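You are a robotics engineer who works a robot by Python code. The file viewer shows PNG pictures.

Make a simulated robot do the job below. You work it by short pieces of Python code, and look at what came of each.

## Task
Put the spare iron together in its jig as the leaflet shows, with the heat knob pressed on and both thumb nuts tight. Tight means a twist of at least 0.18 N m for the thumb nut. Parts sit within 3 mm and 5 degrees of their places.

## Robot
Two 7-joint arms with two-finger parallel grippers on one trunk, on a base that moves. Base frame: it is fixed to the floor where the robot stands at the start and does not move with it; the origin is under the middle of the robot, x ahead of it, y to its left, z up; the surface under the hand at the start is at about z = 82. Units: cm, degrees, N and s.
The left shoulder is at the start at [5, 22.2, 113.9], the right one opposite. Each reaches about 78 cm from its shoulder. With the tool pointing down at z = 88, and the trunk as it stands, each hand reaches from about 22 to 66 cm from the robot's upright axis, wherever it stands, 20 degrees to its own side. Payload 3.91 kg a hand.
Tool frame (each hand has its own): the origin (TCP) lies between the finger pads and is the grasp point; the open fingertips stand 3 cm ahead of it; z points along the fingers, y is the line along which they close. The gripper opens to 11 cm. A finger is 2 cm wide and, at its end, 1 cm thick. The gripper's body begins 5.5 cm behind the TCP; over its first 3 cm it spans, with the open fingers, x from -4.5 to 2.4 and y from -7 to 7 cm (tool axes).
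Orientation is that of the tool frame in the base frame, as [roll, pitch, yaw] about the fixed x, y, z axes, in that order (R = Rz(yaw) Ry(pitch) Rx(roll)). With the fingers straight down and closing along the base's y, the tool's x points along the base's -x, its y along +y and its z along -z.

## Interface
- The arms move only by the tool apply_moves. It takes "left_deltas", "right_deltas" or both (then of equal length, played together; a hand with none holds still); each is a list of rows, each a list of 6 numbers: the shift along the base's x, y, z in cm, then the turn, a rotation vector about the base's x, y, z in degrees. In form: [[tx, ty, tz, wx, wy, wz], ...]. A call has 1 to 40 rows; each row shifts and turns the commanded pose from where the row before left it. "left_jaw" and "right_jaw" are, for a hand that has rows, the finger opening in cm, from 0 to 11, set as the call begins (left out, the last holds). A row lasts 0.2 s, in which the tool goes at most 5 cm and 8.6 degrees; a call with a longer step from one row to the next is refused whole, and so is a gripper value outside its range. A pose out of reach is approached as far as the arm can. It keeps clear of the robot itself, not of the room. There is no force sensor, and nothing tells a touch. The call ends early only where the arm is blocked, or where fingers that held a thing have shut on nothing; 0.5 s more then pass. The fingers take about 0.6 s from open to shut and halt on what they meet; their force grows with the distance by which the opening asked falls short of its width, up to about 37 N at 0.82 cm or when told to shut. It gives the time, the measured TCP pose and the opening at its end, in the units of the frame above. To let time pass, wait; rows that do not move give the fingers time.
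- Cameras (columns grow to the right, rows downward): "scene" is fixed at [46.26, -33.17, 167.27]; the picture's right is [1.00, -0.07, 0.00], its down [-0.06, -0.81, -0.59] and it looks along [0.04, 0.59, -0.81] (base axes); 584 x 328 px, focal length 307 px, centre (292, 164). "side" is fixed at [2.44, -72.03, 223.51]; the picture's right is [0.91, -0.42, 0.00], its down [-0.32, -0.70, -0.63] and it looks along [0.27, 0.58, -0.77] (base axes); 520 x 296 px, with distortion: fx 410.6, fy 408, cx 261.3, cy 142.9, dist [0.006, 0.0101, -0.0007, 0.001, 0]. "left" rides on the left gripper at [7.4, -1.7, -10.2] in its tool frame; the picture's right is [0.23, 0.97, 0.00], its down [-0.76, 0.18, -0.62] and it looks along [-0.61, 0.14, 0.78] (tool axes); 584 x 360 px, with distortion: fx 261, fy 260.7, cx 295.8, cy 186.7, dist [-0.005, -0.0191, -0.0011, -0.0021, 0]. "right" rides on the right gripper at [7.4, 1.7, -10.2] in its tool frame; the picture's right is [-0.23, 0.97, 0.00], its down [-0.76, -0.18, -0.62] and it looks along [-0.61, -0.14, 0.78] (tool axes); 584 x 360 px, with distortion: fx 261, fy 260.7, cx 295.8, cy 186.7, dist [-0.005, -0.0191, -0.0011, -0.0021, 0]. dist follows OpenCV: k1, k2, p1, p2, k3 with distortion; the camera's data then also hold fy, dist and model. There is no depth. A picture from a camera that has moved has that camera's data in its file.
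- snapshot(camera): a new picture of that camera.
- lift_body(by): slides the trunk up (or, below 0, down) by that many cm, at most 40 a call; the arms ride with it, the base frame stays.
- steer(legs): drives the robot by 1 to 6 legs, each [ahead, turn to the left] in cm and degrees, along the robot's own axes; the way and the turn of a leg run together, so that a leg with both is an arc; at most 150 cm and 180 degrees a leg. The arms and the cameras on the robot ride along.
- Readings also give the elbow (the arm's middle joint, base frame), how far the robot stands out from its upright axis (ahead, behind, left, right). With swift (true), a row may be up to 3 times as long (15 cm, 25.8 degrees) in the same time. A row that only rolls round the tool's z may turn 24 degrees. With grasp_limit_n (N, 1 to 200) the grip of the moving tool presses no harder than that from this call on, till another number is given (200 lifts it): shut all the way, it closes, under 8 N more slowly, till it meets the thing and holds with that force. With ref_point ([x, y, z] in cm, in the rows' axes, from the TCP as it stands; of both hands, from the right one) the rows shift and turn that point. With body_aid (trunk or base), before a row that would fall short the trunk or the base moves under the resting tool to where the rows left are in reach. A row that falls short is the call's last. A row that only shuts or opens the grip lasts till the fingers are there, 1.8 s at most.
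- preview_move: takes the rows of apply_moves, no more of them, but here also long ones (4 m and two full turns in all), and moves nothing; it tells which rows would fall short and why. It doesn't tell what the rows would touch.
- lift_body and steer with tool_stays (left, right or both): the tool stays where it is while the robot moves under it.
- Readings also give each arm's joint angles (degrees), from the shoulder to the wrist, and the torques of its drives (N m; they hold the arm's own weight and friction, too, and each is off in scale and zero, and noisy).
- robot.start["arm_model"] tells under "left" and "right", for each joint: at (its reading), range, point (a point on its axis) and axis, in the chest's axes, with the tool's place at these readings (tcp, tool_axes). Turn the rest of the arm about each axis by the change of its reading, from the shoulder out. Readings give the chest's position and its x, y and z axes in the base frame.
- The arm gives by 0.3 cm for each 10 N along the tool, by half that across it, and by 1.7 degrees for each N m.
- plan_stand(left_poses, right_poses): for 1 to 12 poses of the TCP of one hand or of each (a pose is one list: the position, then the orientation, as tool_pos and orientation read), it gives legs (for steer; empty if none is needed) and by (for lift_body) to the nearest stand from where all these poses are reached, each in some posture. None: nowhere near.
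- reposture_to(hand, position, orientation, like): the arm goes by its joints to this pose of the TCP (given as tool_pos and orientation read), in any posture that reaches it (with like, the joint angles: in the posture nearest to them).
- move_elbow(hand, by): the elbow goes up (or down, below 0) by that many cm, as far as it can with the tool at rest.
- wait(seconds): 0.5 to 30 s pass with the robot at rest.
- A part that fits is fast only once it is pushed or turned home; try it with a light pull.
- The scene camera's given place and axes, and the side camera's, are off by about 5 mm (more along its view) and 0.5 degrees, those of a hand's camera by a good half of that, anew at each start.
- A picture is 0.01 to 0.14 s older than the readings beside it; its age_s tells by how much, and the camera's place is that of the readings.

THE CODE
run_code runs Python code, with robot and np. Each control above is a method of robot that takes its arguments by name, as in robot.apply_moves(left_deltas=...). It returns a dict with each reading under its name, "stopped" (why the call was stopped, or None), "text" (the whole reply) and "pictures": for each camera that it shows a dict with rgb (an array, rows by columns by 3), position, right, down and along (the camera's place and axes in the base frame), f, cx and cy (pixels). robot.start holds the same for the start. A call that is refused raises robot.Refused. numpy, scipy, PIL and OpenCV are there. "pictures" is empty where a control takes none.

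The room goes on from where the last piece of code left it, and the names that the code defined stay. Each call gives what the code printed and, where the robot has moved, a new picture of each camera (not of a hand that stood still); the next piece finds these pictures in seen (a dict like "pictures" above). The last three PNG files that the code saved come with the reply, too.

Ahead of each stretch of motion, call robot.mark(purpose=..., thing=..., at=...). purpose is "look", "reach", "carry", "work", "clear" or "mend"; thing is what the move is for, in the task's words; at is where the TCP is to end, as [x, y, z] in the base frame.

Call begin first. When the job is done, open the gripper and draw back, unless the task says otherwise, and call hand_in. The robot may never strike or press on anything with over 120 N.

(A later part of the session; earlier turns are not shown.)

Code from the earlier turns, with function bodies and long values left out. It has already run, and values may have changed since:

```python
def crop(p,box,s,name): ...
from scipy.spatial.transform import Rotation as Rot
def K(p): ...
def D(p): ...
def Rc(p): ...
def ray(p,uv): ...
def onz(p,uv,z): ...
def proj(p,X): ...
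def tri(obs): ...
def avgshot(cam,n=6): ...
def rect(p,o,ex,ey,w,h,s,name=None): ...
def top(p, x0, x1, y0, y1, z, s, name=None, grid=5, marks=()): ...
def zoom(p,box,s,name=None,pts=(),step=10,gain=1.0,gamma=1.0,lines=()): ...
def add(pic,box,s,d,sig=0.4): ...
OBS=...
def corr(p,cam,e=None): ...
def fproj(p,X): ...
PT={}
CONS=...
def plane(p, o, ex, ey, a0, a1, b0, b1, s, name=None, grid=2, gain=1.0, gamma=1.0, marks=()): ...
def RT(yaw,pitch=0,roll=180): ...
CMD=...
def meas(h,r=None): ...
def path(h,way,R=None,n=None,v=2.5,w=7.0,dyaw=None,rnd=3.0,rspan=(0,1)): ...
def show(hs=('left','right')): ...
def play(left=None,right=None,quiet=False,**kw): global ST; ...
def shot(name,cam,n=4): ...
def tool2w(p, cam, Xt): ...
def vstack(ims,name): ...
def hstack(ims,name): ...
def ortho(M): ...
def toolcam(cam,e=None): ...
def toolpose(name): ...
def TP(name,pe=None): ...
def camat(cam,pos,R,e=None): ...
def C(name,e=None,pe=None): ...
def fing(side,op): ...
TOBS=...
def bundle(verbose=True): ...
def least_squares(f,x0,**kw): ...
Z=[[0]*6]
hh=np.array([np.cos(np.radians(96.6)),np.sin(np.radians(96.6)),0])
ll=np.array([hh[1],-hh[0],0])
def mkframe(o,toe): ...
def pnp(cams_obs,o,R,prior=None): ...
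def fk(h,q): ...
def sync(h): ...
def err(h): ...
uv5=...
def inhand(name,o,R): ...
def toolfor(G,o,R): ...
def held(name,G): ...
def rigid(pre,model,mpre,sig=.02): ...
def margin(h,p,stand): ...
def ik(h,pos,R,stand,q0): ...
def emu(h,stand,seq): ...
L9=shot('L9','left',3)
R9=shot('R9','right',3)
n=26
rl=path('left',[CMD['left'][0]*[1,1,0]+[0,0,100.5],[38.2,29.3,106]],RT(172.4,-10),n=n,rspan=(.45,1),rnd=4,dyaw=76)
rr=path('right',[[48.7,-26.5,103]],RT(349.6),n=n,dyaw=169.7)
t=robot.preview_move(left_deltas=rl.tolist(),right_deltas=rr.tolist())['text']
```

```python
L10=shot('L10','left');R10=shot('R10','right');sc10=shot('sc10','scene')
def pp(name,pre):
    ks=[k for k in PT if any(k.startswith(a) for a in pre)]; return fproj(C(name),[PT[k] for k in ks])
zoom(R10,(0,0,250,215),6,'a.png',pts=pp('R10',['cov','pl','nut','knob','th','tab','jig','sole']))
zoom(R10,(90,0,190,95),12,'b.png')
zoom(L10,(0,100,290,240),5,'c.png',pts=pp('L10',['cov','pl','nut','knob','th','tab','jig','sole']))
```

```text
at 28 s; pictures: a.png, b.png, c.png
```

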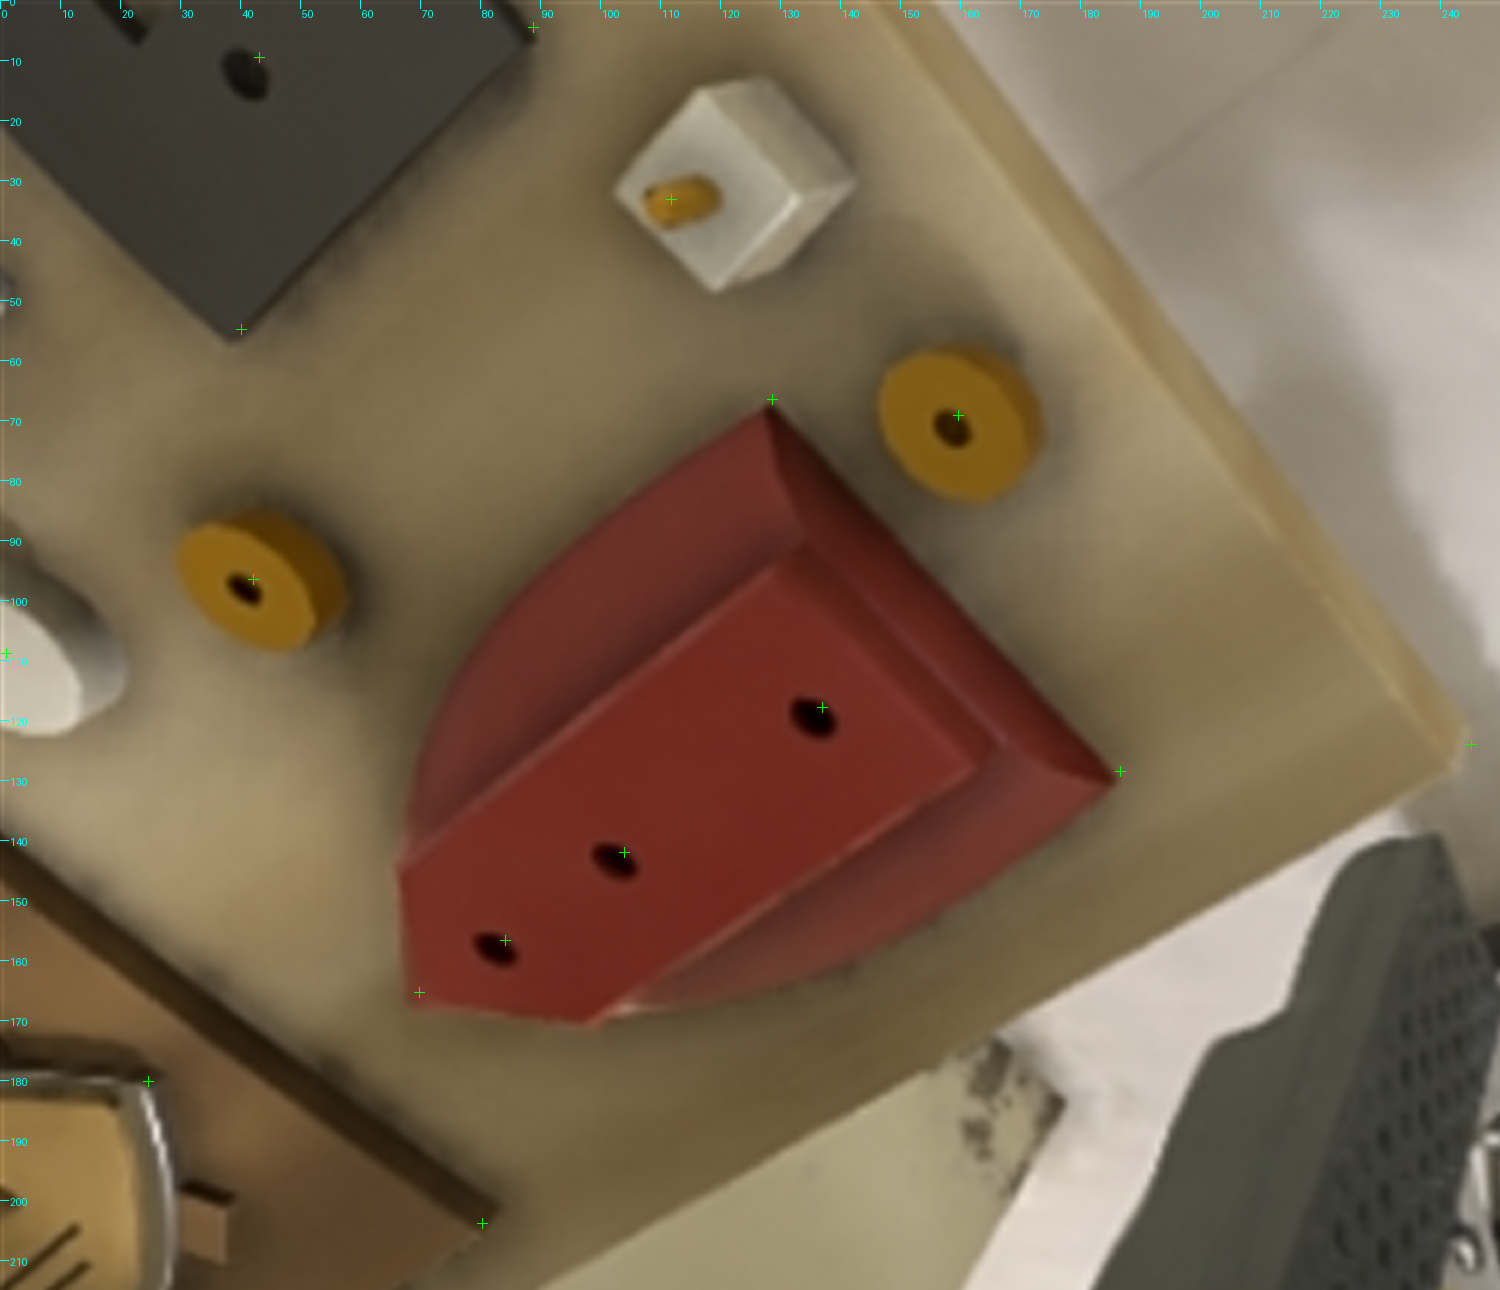

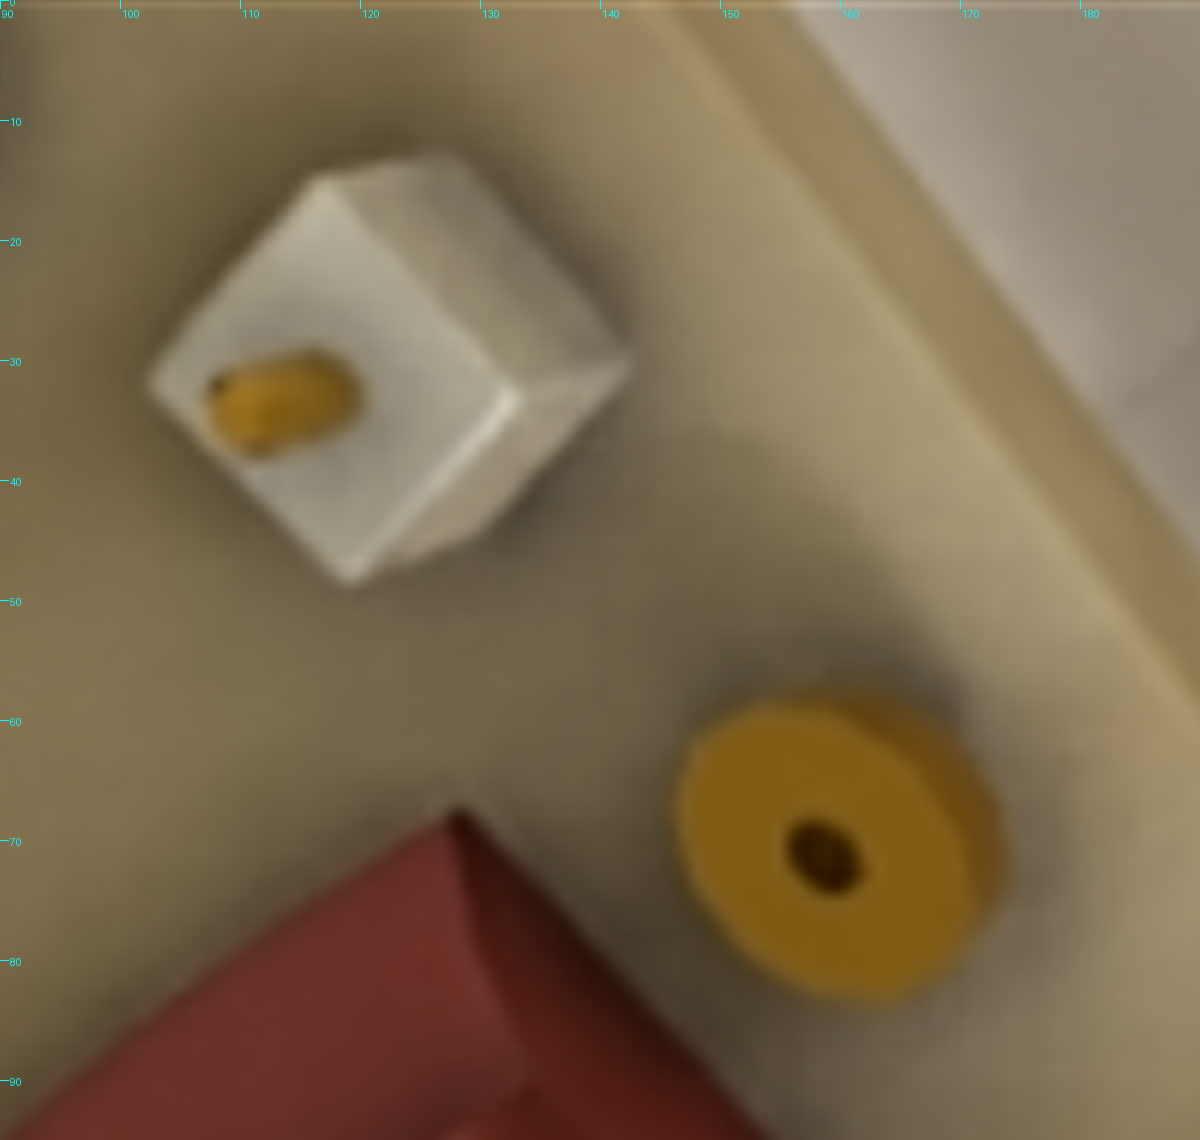

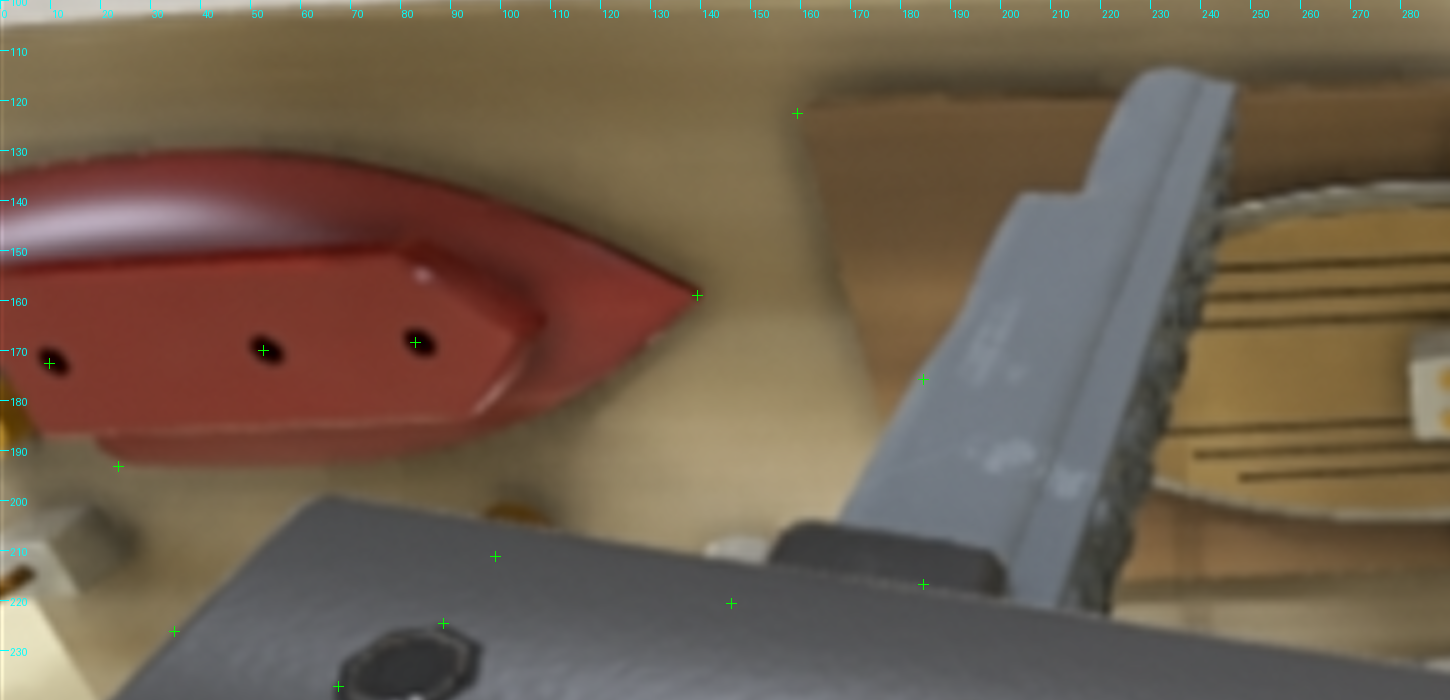

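```python
add('R10',(0,0),6,dict(pl_R=(246,74),pl_hl=(229,344,.7),pl_hr=(521,39,1),nutA=(245,589),nutB=(953,428),cov_R=(813,718),cov_M=(615,861),cov_F=(495,949),cov_hf=(765,407,.7),cov_hn=(1113,786,.7),th_t=(659,208,.7),sole_toe=(141,1087,.7),jig_tn=(477,1232,.7),tab_rn=(1458,758,.7),
  th_1=(703,84,.7),th_2=(805,197,.7),th_3=(713,295,.7),th_4=(611,191,.7),thb_2=(858,181,.7),cov_r1=(768,571,.7),cov_r2=(977,767,.7),cov_r3=(589,1027,.7),cov_r4=(409,1007,.7),cov_r5=(397,870,.7)))
add('R0',(150,90),6,dict(th_1=(424,703,1),th_2=(386,649,.7),th_3=(459,622,.7),th_4=(496,673,.7),cov_r1=(476,505,.7),cov_r2=(377,353,.7),cov_r3=(862,186,.7),cov_r4=(999,255,.7)))
add('L10',(0,100),5,dict(cov_R=(53,361),cov_M=(267,349),cov_F=(420,343),cov_toe=(702,293,.7),jig_tn=(801,111,.7),cov_r3=(392,256,.7),cov_r4=(536,341,.7),cov_r5=(474,415,.7),cov_r1=(42,437,.7),th_4=(80,596,.7),th_3=(44,541,.7)))
TOBS+=[('right',fing(-1,6),(1440/6,833/6),.6)]
CONS.append(lambda d:np.array([d[k][2]-d['cov_F'][2] for k in d if k.startswith('cov_r')])/.05)
CONS.append(lambda d:np.array([d[k][2]-d['th_1'][2] for k in('th_2','th_3','th_4')])/.03)
bundle(['s','pl','th','cov','nut','knob','lf','tab'])
robot.mark(purpose='reach',thing='pressure plate',at=[70.3,-4.3,103])
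ST=robot.steer(legs=[[3,32],[14.5,-15]]);print(ST['text']);sync('left');sync('right')
```

```text
L0 rms 0.24 [ 0.02  0.03  0.02  0.   -0.02 -0.02] []
R0 rms 0.46 [-0.    0.08 -0.01 -0.02  0.01  0.02] [('cov_r4', [2.9, -0.9])]
sc rms 0.26  []
sd rms 0.50  []
L1 rms 0.06 [-0.01 -0.02  0.01 -0.    0.    0.  ] []
L6 rms 0.18 [ 0.01 -0.01  0.02  0.01  0.01  0.01] []
R6 rms 0.10 [-0.    0.01 -0.01 -0.    0.    0.  ] []
L8 rms 0.07 [-0.04  0.01 -0.01 -0.   -0.    0.  ] []
L10 rms 0.32 [ 0.02 -0.04  0.02 -0.01 -0.01  0.  ] []
R10 rms 0.32 [ 0.   -0.03 -0.04 -0.03  0.   -0.01] []
tool obs rms 0.41
left [ 0.2   0.01  0.6  -0.24 -0.13  0.04] [0.02 0.07 0.1  0.11 0.07 0.05]
right [-0.11  0.18  0.2  -0.04  0.18 -0.15] [0.03 0.07 0.11 0.1  0.07 0.06]
scene [-0.05  0.28 -0.33 -0.33  0.19  0.03] [0.35 0.34 0.22 0.19 0.2  0.16]
side [ 0.06  0.06 -0.2  -0.1  -0.   -0.05] [0.44 0.46 0.43 0.15 0.14 0.15]
cov_F [49.67  3.09 84.72] [0.05 0.05 0.13]
cov_M [50.2  -1.08 84.73] [0.05 0.06 0.13]
cov_R [51.   -7.24 84.74] [0.05 0.06 0.13]
cov_hf [55.74 -9.07 82.37] [0.07 0.09 0.18]
cov_hn [ 46.89 -10.17  82.36] [0.08 0.09 0.18]
cov_r1 [53.49 -8.57 84.72] [0.07 0.08 0.14]
cov_r2 [48.85 -9.29 84.68] [0.09 0.1  0.14]
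cov_r3 [47.26  3.   84.7 ] [0.07 0.08 0.14]
cov_r4 [49.46  6.04 84.74] [0.09 0.11 0.14]
cov_r5 [51.87  3.71 84.65] [0.09 0.13 0.15]
cov_toe [48.91  9.26 82.12] [0.08 0.08 0.18]
knob [58.79  8.96 83.26] [0.08 0.06 0.15]
lf_l [58.59 44.45 82.54] [0.15 0.14 0.22]
lf_r [63.44  2.8  82.59] [0.14 0.11 0.2 ]
lf_tl [ 73.51  45.88 108.39] [0.77 1.74 1.42]
lf_tr [ 79.42   5.3  107.13] [2.08 2.33 3.57]
nutA [57.45  2.32 83.36] [0.05 0.06 0.14]
nutB [ 54.09 -12.6   83.36] [0.06 0.07 0.14]
pl_F [74.11 -3.76 82.49] [0.07 0.12 0.15]
pl_R [63.75 -4.9  82.51] [0.06 0.07 0.15]
pl_hl [60.85 -0.74 82.48] [0.07 0.08 0.15]
pl_hr [61.91 -9.66 82.48] [0.08 0.09 0.15]
pl_toe [80.24 -3.07 82.49] [0.14 0.13 0.15]
sF_b [49.44 22.68 83.87] [0.06 0.05 0.14]
sF_t [49.44 22.67 94.77] [0.06 0.05 0.14]
sR_b [48.23 33.03 83.87] [0.05 0.05 0.13]
sR_t [48.22 33.04 94.77] [0.05 0.05 0.14]
sR_top [48.23 33.03 95.  ] [0.05 0.05 0.15]
sole_hf [52.72 36.32 83.86] [0.05 0.05 0.13]
sole_hn [43.13 35.16 83.85] [0.04 0.05 0.13]
sole_toe [50.22 15.86 83.86] [0.05 0.05 0.13]
tab_ln [34.35 68.58 81.53] [0.14 0.22 0.21]
tab_rf [ 85.79 -11.9   81.53] [0.28 0.25 0.21]
tab_rn [ 44.23 -17.06  81.53] [0.08 0.09 0.18]
th_1 [ 59.88 -12.91  84.12] [0.07 0.09 0.14]
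th_2 [ 57.95 -13.23  84.12] [0.07 0.09 0.14]
th_3 [ 57.46 -10.76  84.12] [0.07 0.08 0.14]
th_4 [ 59.37 -10.41  84.13] [0.07 0.08 0.14]
th_t [ 58.67 -11.79  85.49] [0.07 0.09 0.18]
thb_2 [ 57.88 -13.62  82.96] [ 3.46 22.99 44.26]
clock: 30.9
left_tool_pos: [44.33, 45.87, 105.97]
left_orientation: [-179.6, -10.3, -170.9]
left_opening: 5.01
left_joint angles: [-24.8, 136.1, 35.1, 97.5, 135.0, -95.5, 22.6]
left_joint torques: [7.45, 5.11, 3.7, -4.57, -0.01, 0.1, 0.0]
left_elbow: [19.34, 51.88, 125.29]
right_tool_pos: [70.53, -4.36, 102.86]
right_orientation: [179.9, 0.1, 6.6]
right_opening: 6.0
right_joint angles: [108.0, 45.3, -86.7, 81.9, 100.8, -107.6, -131.1]
right_joint torques: [10.99, -1.87, 5.23, -0.61, -0.01, 0.09, 0.06]
right_elbow: [53.35, -25.79, 113.03]
trunk travel left (down, up): [-30.1, 18.1]
robot x, y, heading: [16.28, 6.68, 17.0]
stands out: [58.4, 29.3, 49.5, 48.3]
chest position: [16.14, 6.83, 105.91]
chest axes: [[0.9574, 0.2888, -0.0001], [-0.2888, 0.9574, 0.0002], [0.0002, -0.0001, 1.0]]
at 31 s; pictures: scene, right, left, side
```

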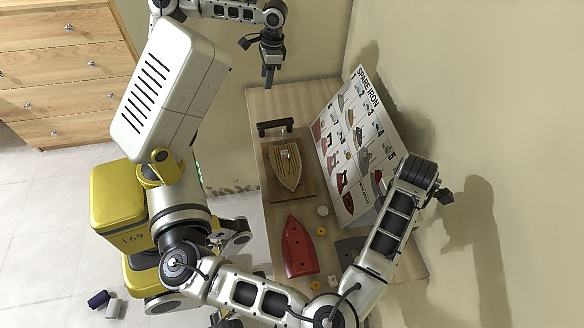

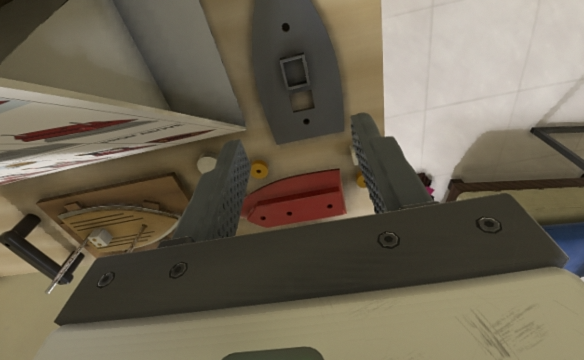

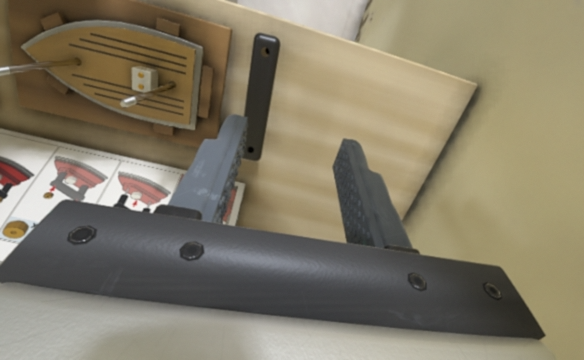

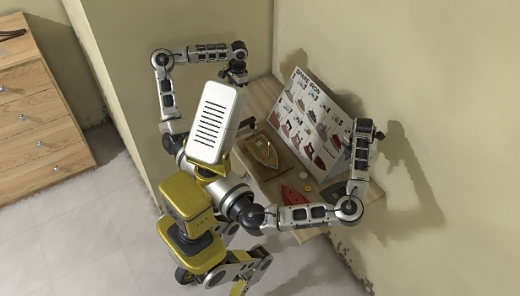

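```python
L11=shot('L11','left');R11=shot('R11','right')
allp=['cov','pl','nut','knob','th_t','tab','jig','s','lf','h_']
zoom(R11,(190,0,380,235),6,'a.png',pts=pp('R11',allp),gain=1.5)
zoom(R11,(0,150,230,310),6,'b.png',pts=pp('R11',allp),gain=1.5)
zoom(L11,(0,0,300,200),5,'c.png',pts=pp('L11',allp))
```

```text
at 31 s; pictures: a.png, b.png, c.png
```

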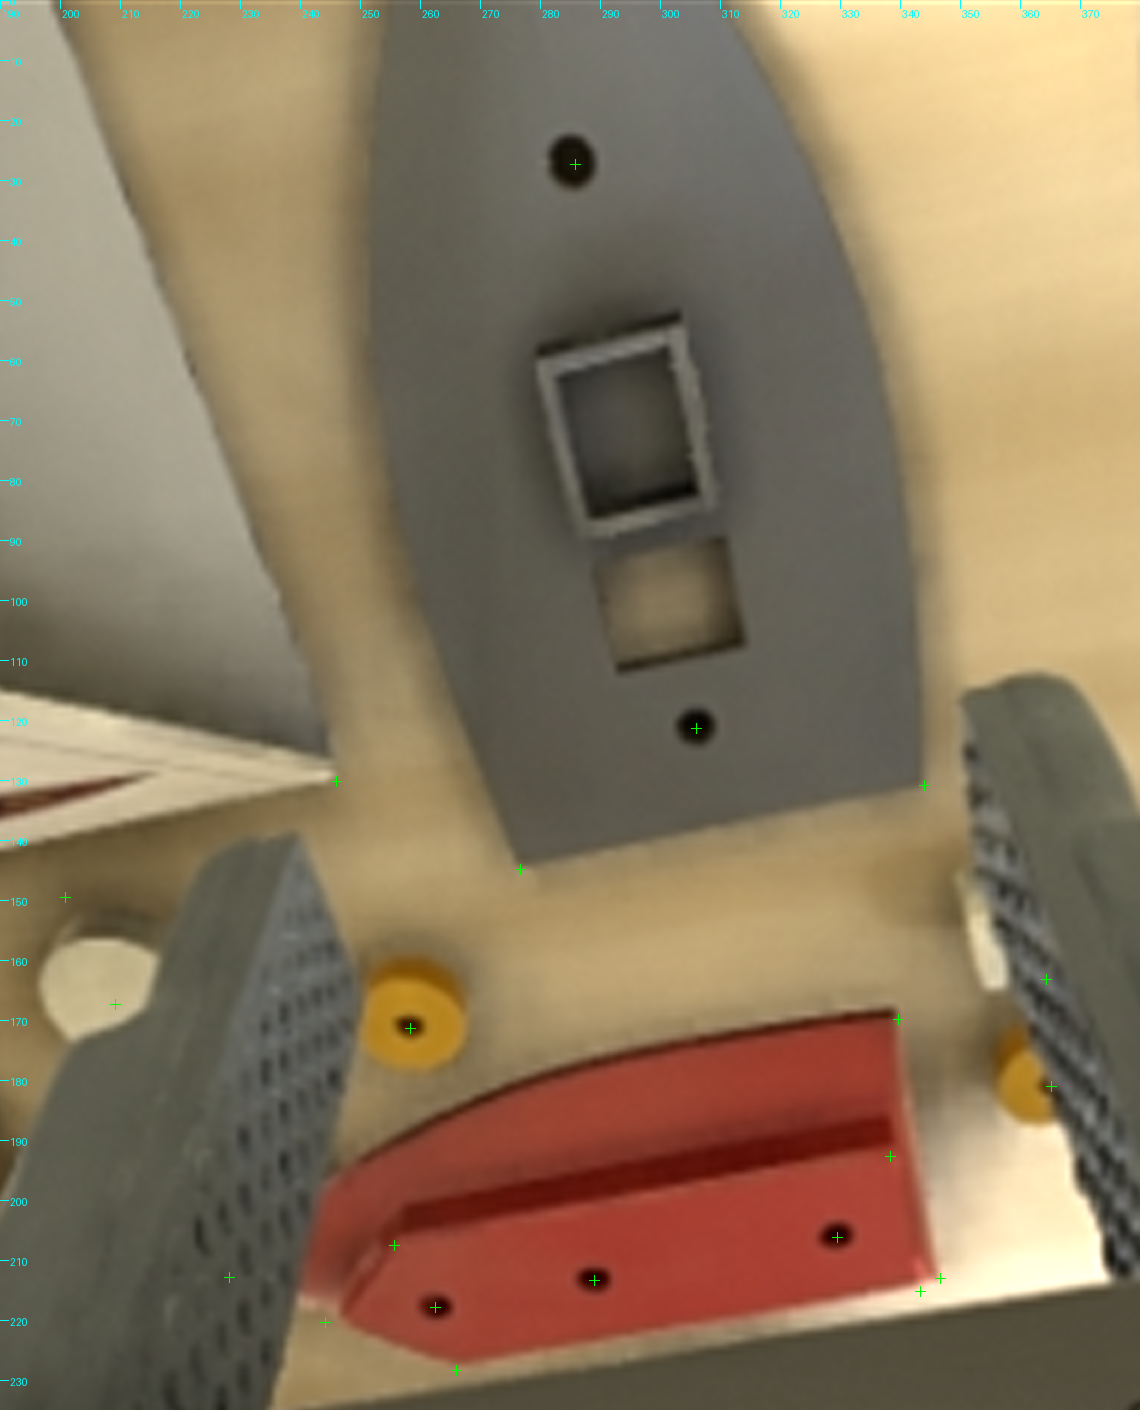

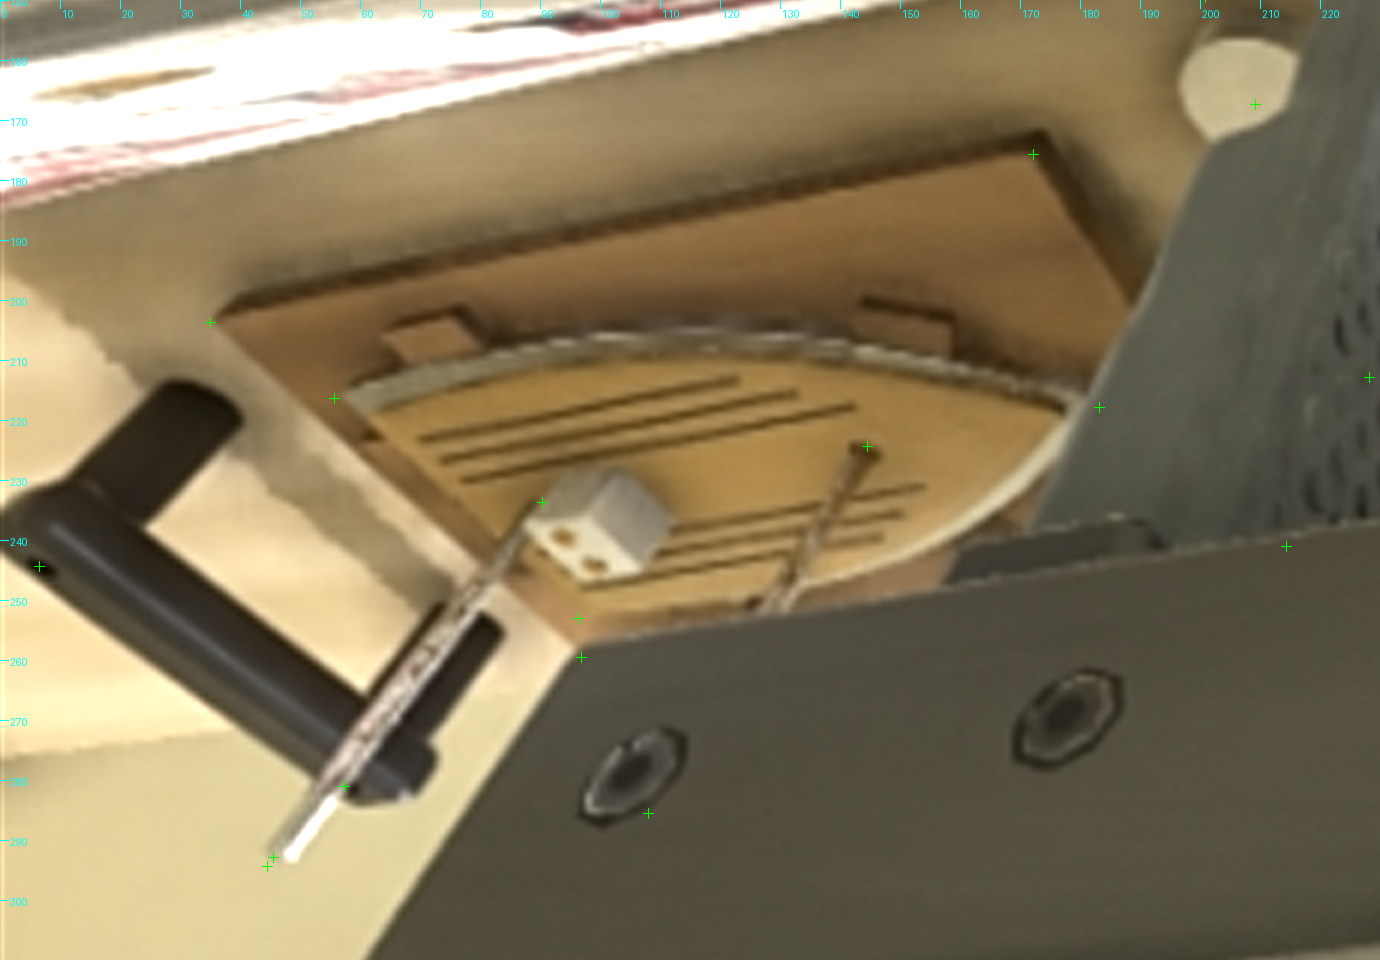

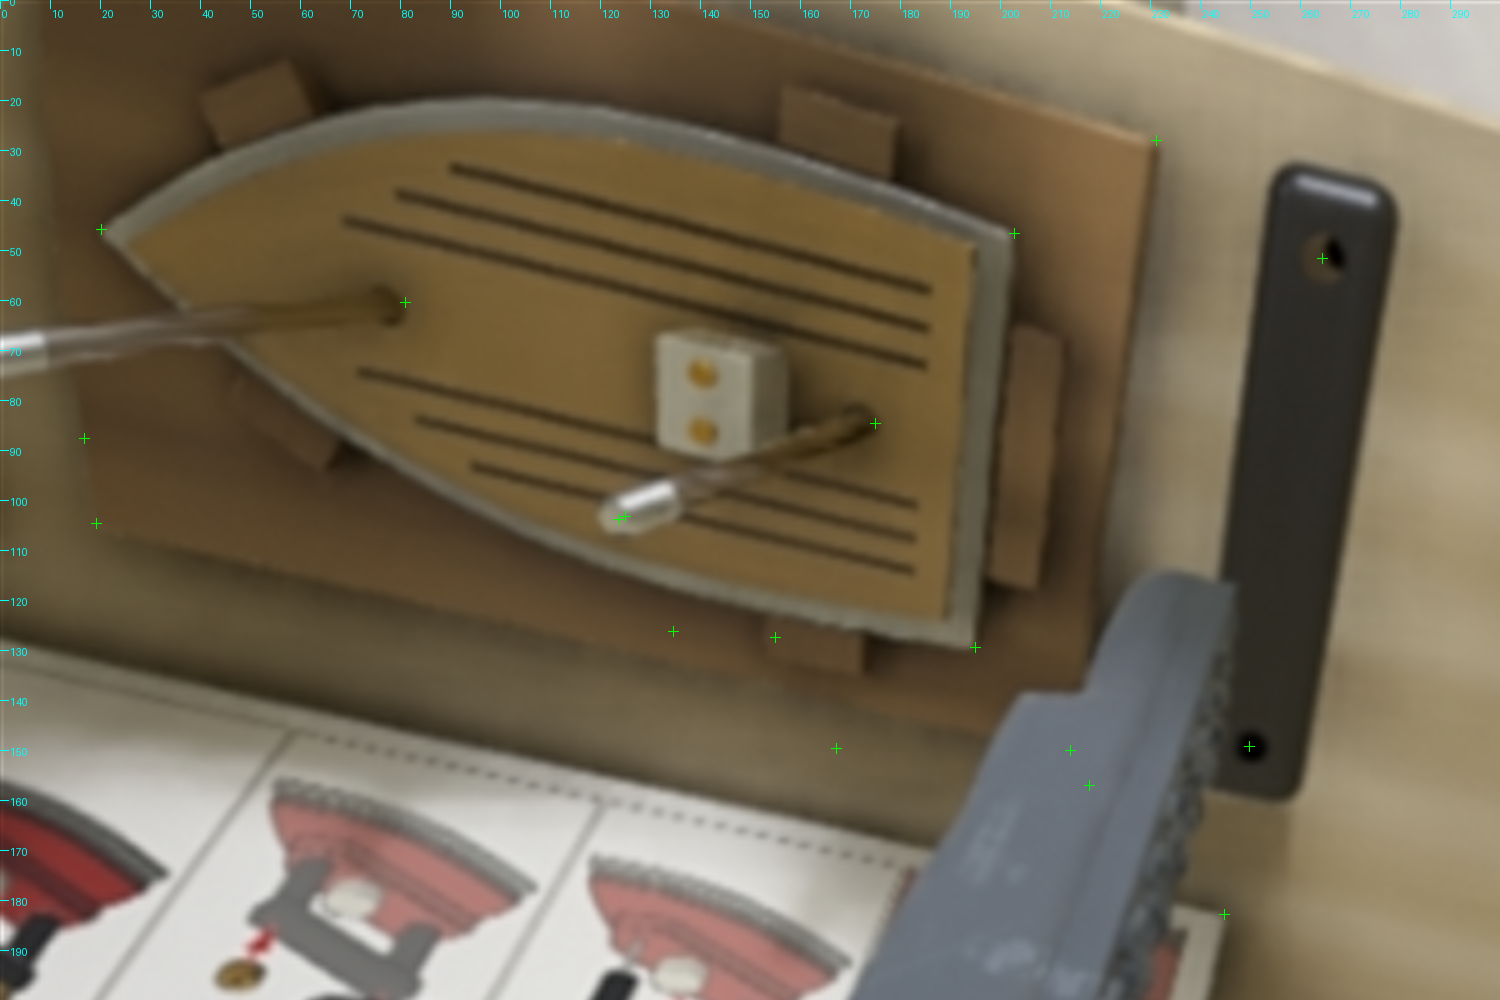

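```python
OBS[:]=[o for o in OBS if o[1]!='thb_2' and not(o[0]=='R0' and o[1]=='cov_r4')];PT.pop('thb_2')
add('R11',(190,0),6,dict(pl_F=(572,161),pl_R=(696,726),pl_hl=(519,868,.7),pl_hr=(925,785,.7),nutA=(409,1026),cov_F=(435,1306),cov_M=(593,1279),cov_R=(836,1235),cov_hf=(897,1016,.7),lf_r=(337,779,.7),
   pl_s1=(535,361,.7),pl_s2=(684,324,.7),pl_s3=(720,508,.7),pl_s4=(578,541,.7),pl_w1=(617,674,.7),pl_w2=(747,646,.7)))
add('R11',(0,150),6,dict(jig_hf=(211,322,.7),jig_tf=(1032,150,.7),sole_hf=(336,397,.7),h_f=(40,567,.7)))
add('L11',(0,0),5,dict(sole_toe=(101,232,.7),sole_hn=(1016,232,.7),sole_hf=(976,649,.7),jig_hn=(1155,143,.7),jig_tf=(97,527,.7),h_n=(1324,259),h_f=(1250,746),sR_top=(615,518,.7)))
add('sc',(270,195),8,dict(pl_s1=(815,391,.7),pl_s2=(836,465,.7),pl_s3=(749,478,.7),pl_s4=(731,402,.7)))
CONS.append(lambda d:np.array([d[k][2]-d['pl_s1'][2] for k in('pl_s2','pl_s3','pl_s4')]+[d[k][2]-d['pl_F'][2] for k in('pl_w1','pl_w2')])/.03)
bundle(['s','pl','h_','lf_r'])
sk=np.mean([PT['pl_s%d'%i] for i in(1,2,3,4)],0); po,pR=mkframe(PT['pl_R'],PT['pl_F']); print(sk,pR.as_euler('xyz',degrees=True),pR.inv().apply(sk-po),(PT['lf_r']-sk)@hh)
yawp=pR.as_euler('xyz',degrees=True)[2]
robot.mark(purpose='reach',thing='pressure plate',at=[69.6,-4.3,85.6])
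play(right=path('right',[np.r_[(sk-.4*ll)[:2],88.0]],RT(yawp),v=2.8),right_jaw=5.0)
R12=shot('R12','right')
zoom(R12,(190,0,420,240),6,'a.png',pts=pp('R12',allp),gain=1.5)
```

```text
L0 rms 0.24 [ 0.03  0.03  0.02  0.   -0.03 -0.02] []
R0 rms 0.28 [-0.    0.08 -0.02 -0.01  0.01  0.03] []
sc rms 0.27  []
sd rms 0.50  []
L1 rms 0.06 [-0.01 -0.02  0.01 -0.    0.    0.  ] []
L6 rms 0.18 [ 0.   -0.01  0.02  0.01  0.01  0.01] []
R6 rms 0.12 [-0.01  0.01 -0.01 -0.    0.    0.  ] []
L8 rms 0.06 [-0.04  0.01 -0.    0.   -0.    0.  ] []
L10 rms 0.28 [ 0.02 -0.02  0.02 -0.01 -0.01  0.01] []
R10 rms 0.28 [ 0.02 -0.04 -0.04 -0.03 -0.   -0.01] []
L11 rms 0.22 [ 0.   -0.   -0.01  0.    0.01 -0.01] []
R11 rms 0.10 [-0.02 -0.01  0.01 -0.    0.01 -0.01] []
tool obs rms 0.40
left [ 0.19  0.02  0.61 -0.22 -0.11  0.04] [0.02 0.07 0.1  0.1  0.07 0.05]
right [-0.11  0.18  0.2  -0.04  0.17 -0.15] [0.02 0.07 0.1  0.09 0.06 0.05]
scene [-0.05  0.26 -0.34 -0.34  0.19  0.02] [0.35 0.33 0.21 0.18 0.2  0.15]
side [ 0.05  0.06 -0.22 -0.1  -0.   -0.07] [0.44 0.46 0.41 0.15 0.14 0.15]
h_f [51.11 43.58 87.88] [0.05 0.05 0.14]
h_n [40.84 41.89 87.88] [0.05 0.05 0.14]
lf_r [63.45  2.79 82.57] [0.08 0.07 0.16]
pl_F [74.12 -3.73 82.48] [0.05 0.06 0.13]
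pl_R [63.77 -4.9  82.49] [0.05 0.05 0.13]
pl_hl [60.86 -0.73 82.47] [0.06 0.06 0.13]
pl_hr [61.91 -9.66 82.48] [0.07 0.07 0.13]
pl_s1 [71.35 -2.73 83.62] [0.09 0.08 0.24]
pl_s2 [71.64 -5.37 83.62] [0.09 0.08 0.24]
pl_s3 [68.49 -5.72 83.62] [0.1  0.08 0.24]
pl_s4 [68.21 -3.04 83.62] [0.1  0.09 0.24]
pl_toe [80.26 -3.06 82.48] [0.13 0.12 0.14]
pl_w1 [65.07 -3.41 82.48] [0.1  0.09 0.13]
pl_w2 [65.37 -6.08 82.48] [0.1  0.09 0.13]
sF_b [49.45 22.68 83.86] [0.06 0.04 0.13]
sF_t [49.45 22.68 94.77] [0.06 0.05 0.13]
sR_b [48.23 33.03 83.86] [0.05 0.05 0.13]
sR_t [48.22 33.03 94.77] [0.04 0.04 0.13]
sR_top [48.22 33.03 95.02] [0.05 0.05 0.15]
sole_hf [52.72 36.32 83.84] [0.05 0.05 0.13]
sole_hn [43.12 35.16 83.84] [0.04 0.04 0.13]
sole_toe [50.23 15.86 83.85] [0.04 0.04 0.12]
[69.92153009 -4.21534158 83.61879099] [0.         0.         6.43980477] [ 6.19123493 -0.00972639  1.12401655] 7.707181860240555
right [69.47 -4.17 88.04] [179.9, 0.1, 6.6] open 5.02 | err [-0.05  0.09  0.04] [-0.11  0.09  0.16]
   q [93.1, 50.8, -92.2, 93.5, 92.0, -90.2, -127.1] tq [10.39, 0.01, 6.33, 0.42, -0.02, 0.23, 0.08] elb [53.55, -27.98, 106.67]
t 32.9 stopped None chest [16.18, 6.86, 105.9]
at 33 s; pictures: scene, right, side, a.png
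```

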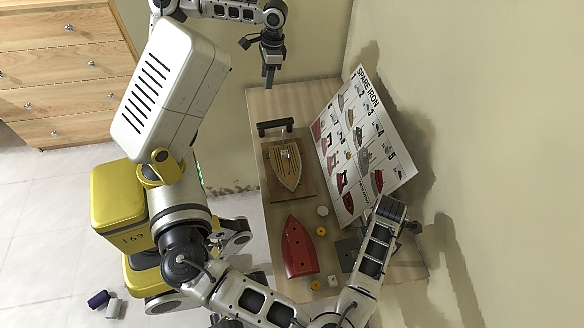

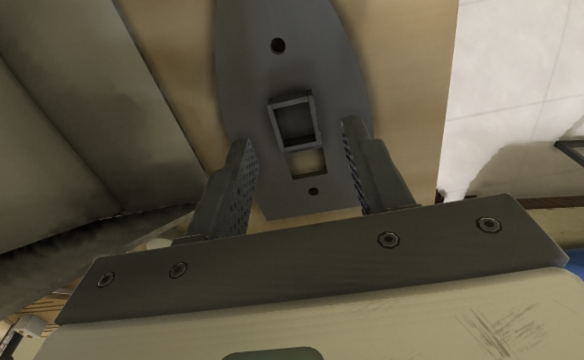

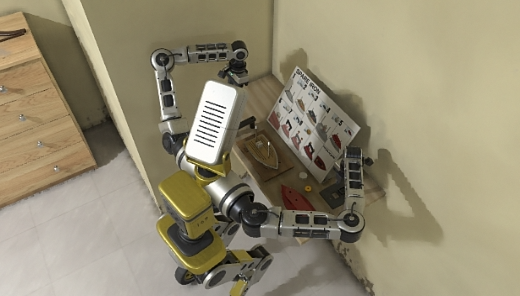

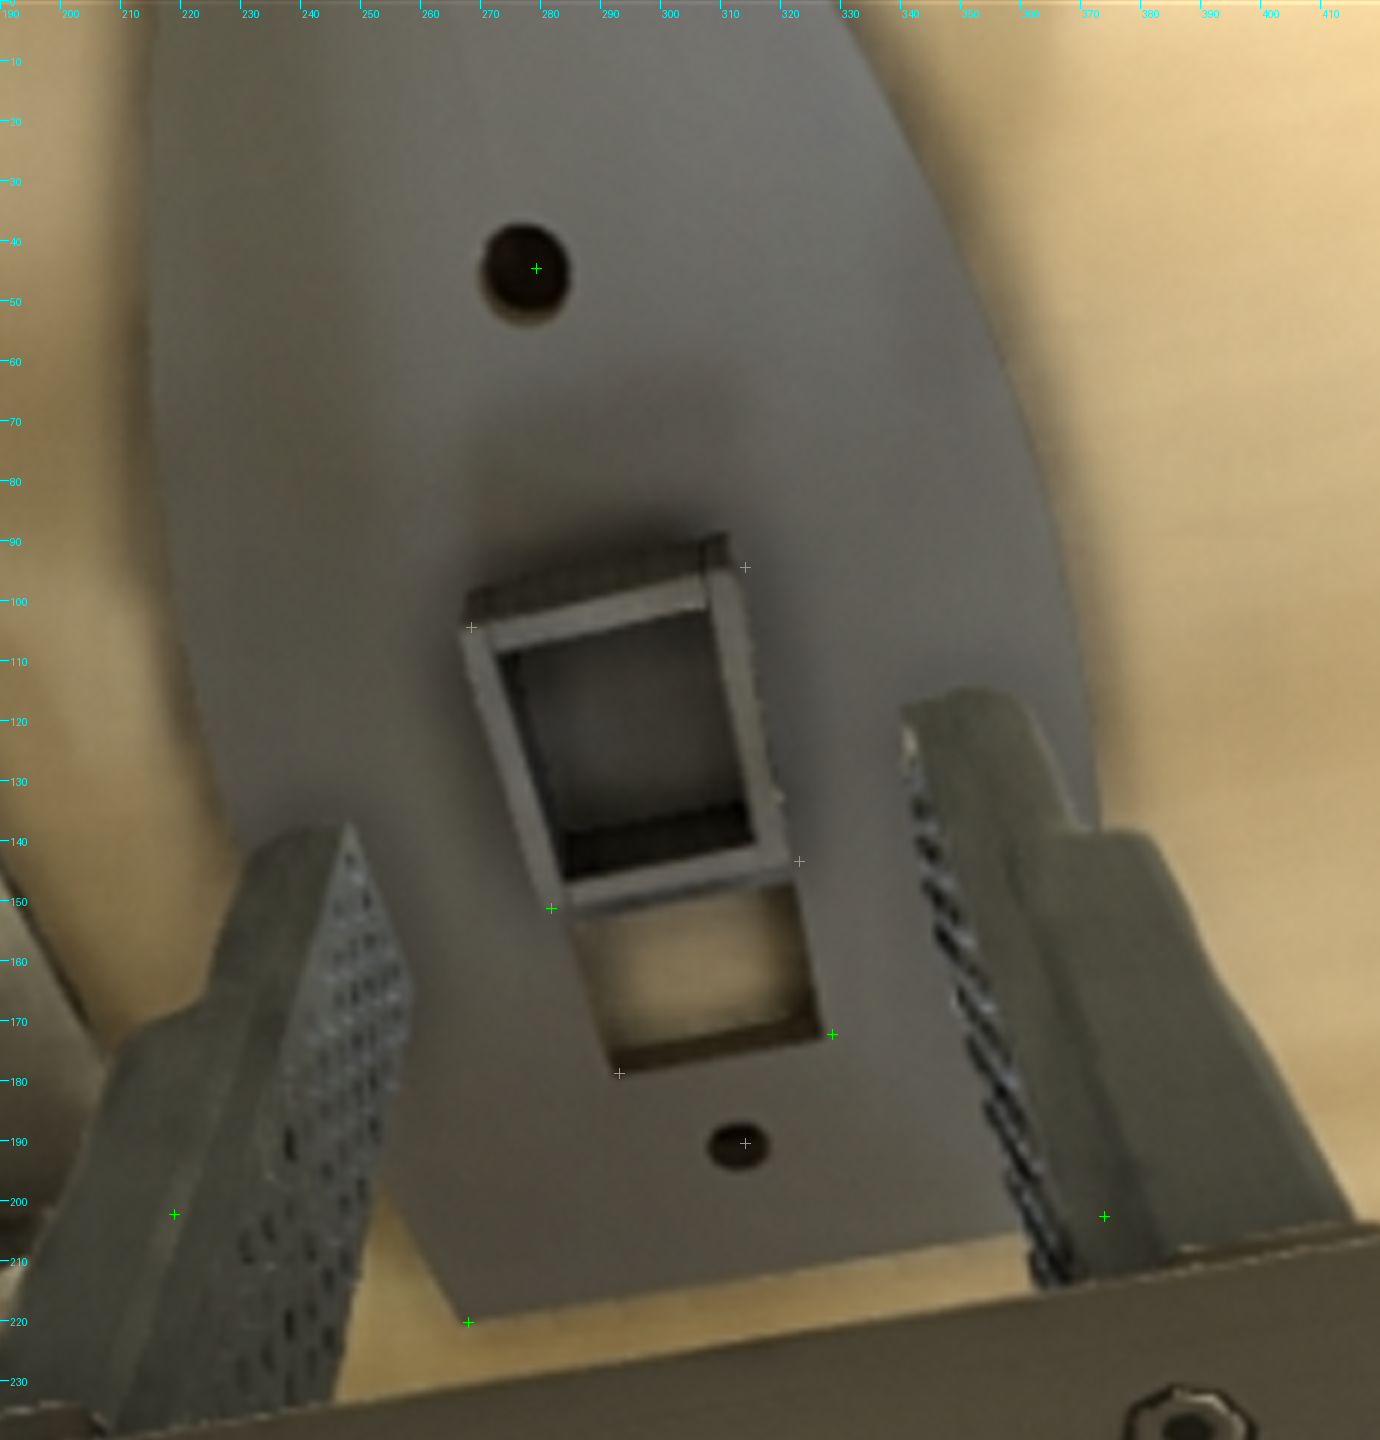

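```python
add('R12',(190,0),6,dict(pl_F=(524,275),pl_R=(738,1146),pl_hl=(460,1326,.7),pl_s1=(458,630,.7),pl_s2=(736,566,.7),pl_s3=(793,864,.7),pl_s4=(541,913,.7),pl_w1=(612,1079,.7),pl_w2=(827,1038,.7),
   pl_i1=(494,655,.7),pl_i2=(710,607,.7),pl_i3=(758,845,.7),pl_i4=(561,885,.7),pl_b2=(728,532,.7),pl_b1=(463,593,.7)))
add('R11',(190,0),6,dict(pl_i1=(556,378,.7),pl_i2=(671,348,.7),pl_i3=(700,495,.7),pl_i4=(590,521,.7)))
for k in'12':PT['pl_b'+k]=PT['pl_s'+k]-[0,0,1]
CONS.append(lambda d:np.array([d['pl_i%d'%k][2]-d['pl_s1'][2] for k in(1,2,3,4)]+[d['pl_b%d'%k][2]-d['pl_F'][2] for k in(1,2)]+[(d['pl_b%d'%k]-d['pl_s%d'%k])[j] for k in(1,2) for j in(0,1)])/.02)
bundle(['pl'])
po,pR=mkframe(PT['pl_R'],PT['pl_F']);PL={k:pR.inv().apply(PT[k]-po) for k in PT if k.startswith('pl_')}
print({k:v.round(2).tolist() for k,v in PL.items()})
sk=np.mean([PT['pl_s%d'%i] for i in(1,2,3,4)],0)
tgt=np.r_[(sk-.45*ll)[:2],po[2]+3.12]; d=tgt-TP('R12')[0];print(d)
play(right=path('right',[CMD['right'][0]+d],v=1.1))
if np.abs(err('right')).max()<.3: play(right=Z,right_jaw=0,grasp_limit_n=200)
R13=shot('R13','right')
zoom(R13,(190,0,420,240),6,'a.png',pts=pp('R13',['pl']),gain=1.5)
```

```text
L0 rms 0.23 [ 0.03  0.03  0.02  0.   -0.03 -0.02] []
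R0 rms 0.28 [ 0.    0.09 -0.02 -0.01  0.01  0.03] []
sc rms 0.28  []
sd rms 0.50  []
L1 rms 0.07 [-0.01 -0.02  0.01 -0.    0.    0.  ] []
L6 rms 0.18 [-0.   -0.01  0.02  0.01  0.01  0.01] []
R6 rms 0.12 [-0.    0.02 -0.    0.    0.    0.  ] []
L8 rms 0.07 [-0.04  0.01  0.    0.   -0.    0.  ] []
L10 rms 0.27 [ 0.02 -0.02  0.02 -0.01 -0.01  0.01] []
R10 rms 0.28 [ 0.02 -0.02 -0.03 -0.02 -0.01 -0.01] []
L11 rms 0.23 [-0.   -0.   -0.01  0.    0.01 -0.01] []
R11 rms 0.15 [-0.02  0.02  0.02  0.01  0.01 -0.  ] []
R12 rms 0.15 [ 0.01 -0.07 -0.02 -0.01 -0.   -0.  ] []
tool obs rms 0.40
left [ 0.19  0.02  0.61 -0.22 -0.11  0.04] [0.02 0.07 0.1  0.1  0.06 0.05]
right [-0.11  0.18  0.2  -0.05  0.18 -0.16] [0.02 0.07 0.1  0.09 0.06 0.05]
scene [-0.05  0.27 -0.29 -0.33  0.19  0.02] [0.35 0.33 0.2  0.18 0.2  0.15]
side [ 0.05  0.06 -0.16 -0.1  -0.01 -0.07] [0.44 0.46 0.41 0.15 0.14 0.15]
pl_F [74.11 -3.69 82.5 ] [0.05 0.05 0.12]
pl_R [63.76 -4.88 82.51] [0.04 0.04 0.12]
pl_b1 [71.33 -2.65 82.5 ] [0.05 0.05 0.12]
pl_b2 [71.64 -5.34 82.5 ] [0.05 0.05 0.12]
pl_hl [60.85 -0.7  82.49] [0.05 0.05 0.12]
pl_hr [61.9  -9.64 82.5 ] [0.06 0.07 0.13]
pl_i1 [71.04 -2.98 83.54] [0.06 0.06 0.15]
pl_i2 [71.29 -5.08 83.54] [0.06 0.05 0.15]
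pl_i3 [68.72 -5.37 83.54] [0.07 0.06 0.15]
pl_i4 [68.47 -3.26 83.54] [0.07 0.06 0.15]
pl_s1 [71.33 -2.66 83.54] [0.05 0.05 0.15]
pl_s2 [71.64 -5.35 83.54] [0.05 0.05 0.15]
pl_s3 [68.45 -5.72 83.54] [0.07 0.06 0.15]
pl_s4 [68.15 -3.   83.55] [0.07 0.06 0.15]
pl_toe [80.24 -3.03 82.5 ] [0.13 0.12 0.13]
pl_w1 [65.04 -3.38 82.5 ] [0.07 0.06 0.13]
pl_w2 [65.36 -6.08 82.5 ] [0.07 0.06 0.13]
{'pl_F': [10.41, -0.0, -0.01], 'pl_R': [0.0, 0.0, 0.0], 'pl_hl': [-2.42, 4.49, -0.02], 'pl_hr': [-2.39, -4.52, -0.01], 'pl_toe': [16.58, -0.05, -0.01], 'pl_s1': [7.77, 1.34, 1.03], 'pl_s2': [7.77, -1.36, 1.03], 'pl_s3': [4.56, -1.37, 1.03], 'pl_s4': [4.58, 1.37, 1.04], 'pl_w1': [1.44, 1.34, -0.01], 'pl_w2': [1.45, -1.38, -0.01], 'pl_b1': [7.77, 1.35, -0.01], 'pl_b2': [7.77, -1.36, -0.01], 'pl_i1': [7.45, 1.06, 1.03], 'pl_i2': [7.45, -1.06, 1.03], 'pl_i3': [4.86, -1.06, 1.03], 'pl_i4': [4.86, 1.07, 1.03]}
[-0.10885539  0.02100836 -2.37815494]
right [69.46 -4.2  85.71] [179.9, 0.0, 6.6] open 5.02 | err [0.04 0.04 0.09] [-0.1  -0.01  0.16]
   q [90.5, 50.8, -92.8, 93.8, 90.2, -87.5, -126.9] tq [10.13, 0.26, 5.59, -0.17, -0.08, 0.15, 0.08] elb [53.08, -27.65, 105.82]
t 34.0 stopped None chest [16.18, 6.86, 105.9]
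right [69.46 -4.21 85.7 ] [179.9, 0.0, 6.6] open 2.66 | err [0.04 0.03 0.08] [-0.1  -0.01  0.16]
   q [90.5, 50.9, -92.8, 93.8, 90.2, -87.5, -126.9] tq [10.78, 0.66, 5.75, 0.24, 0.06, 0.17, 0.05] elb [53.08, -27.65, 105.82]
t 34.8 stopped None chest [16.18, 6.87, 105.9]
at 35 s; pictures: scene, right, side, a.png
```

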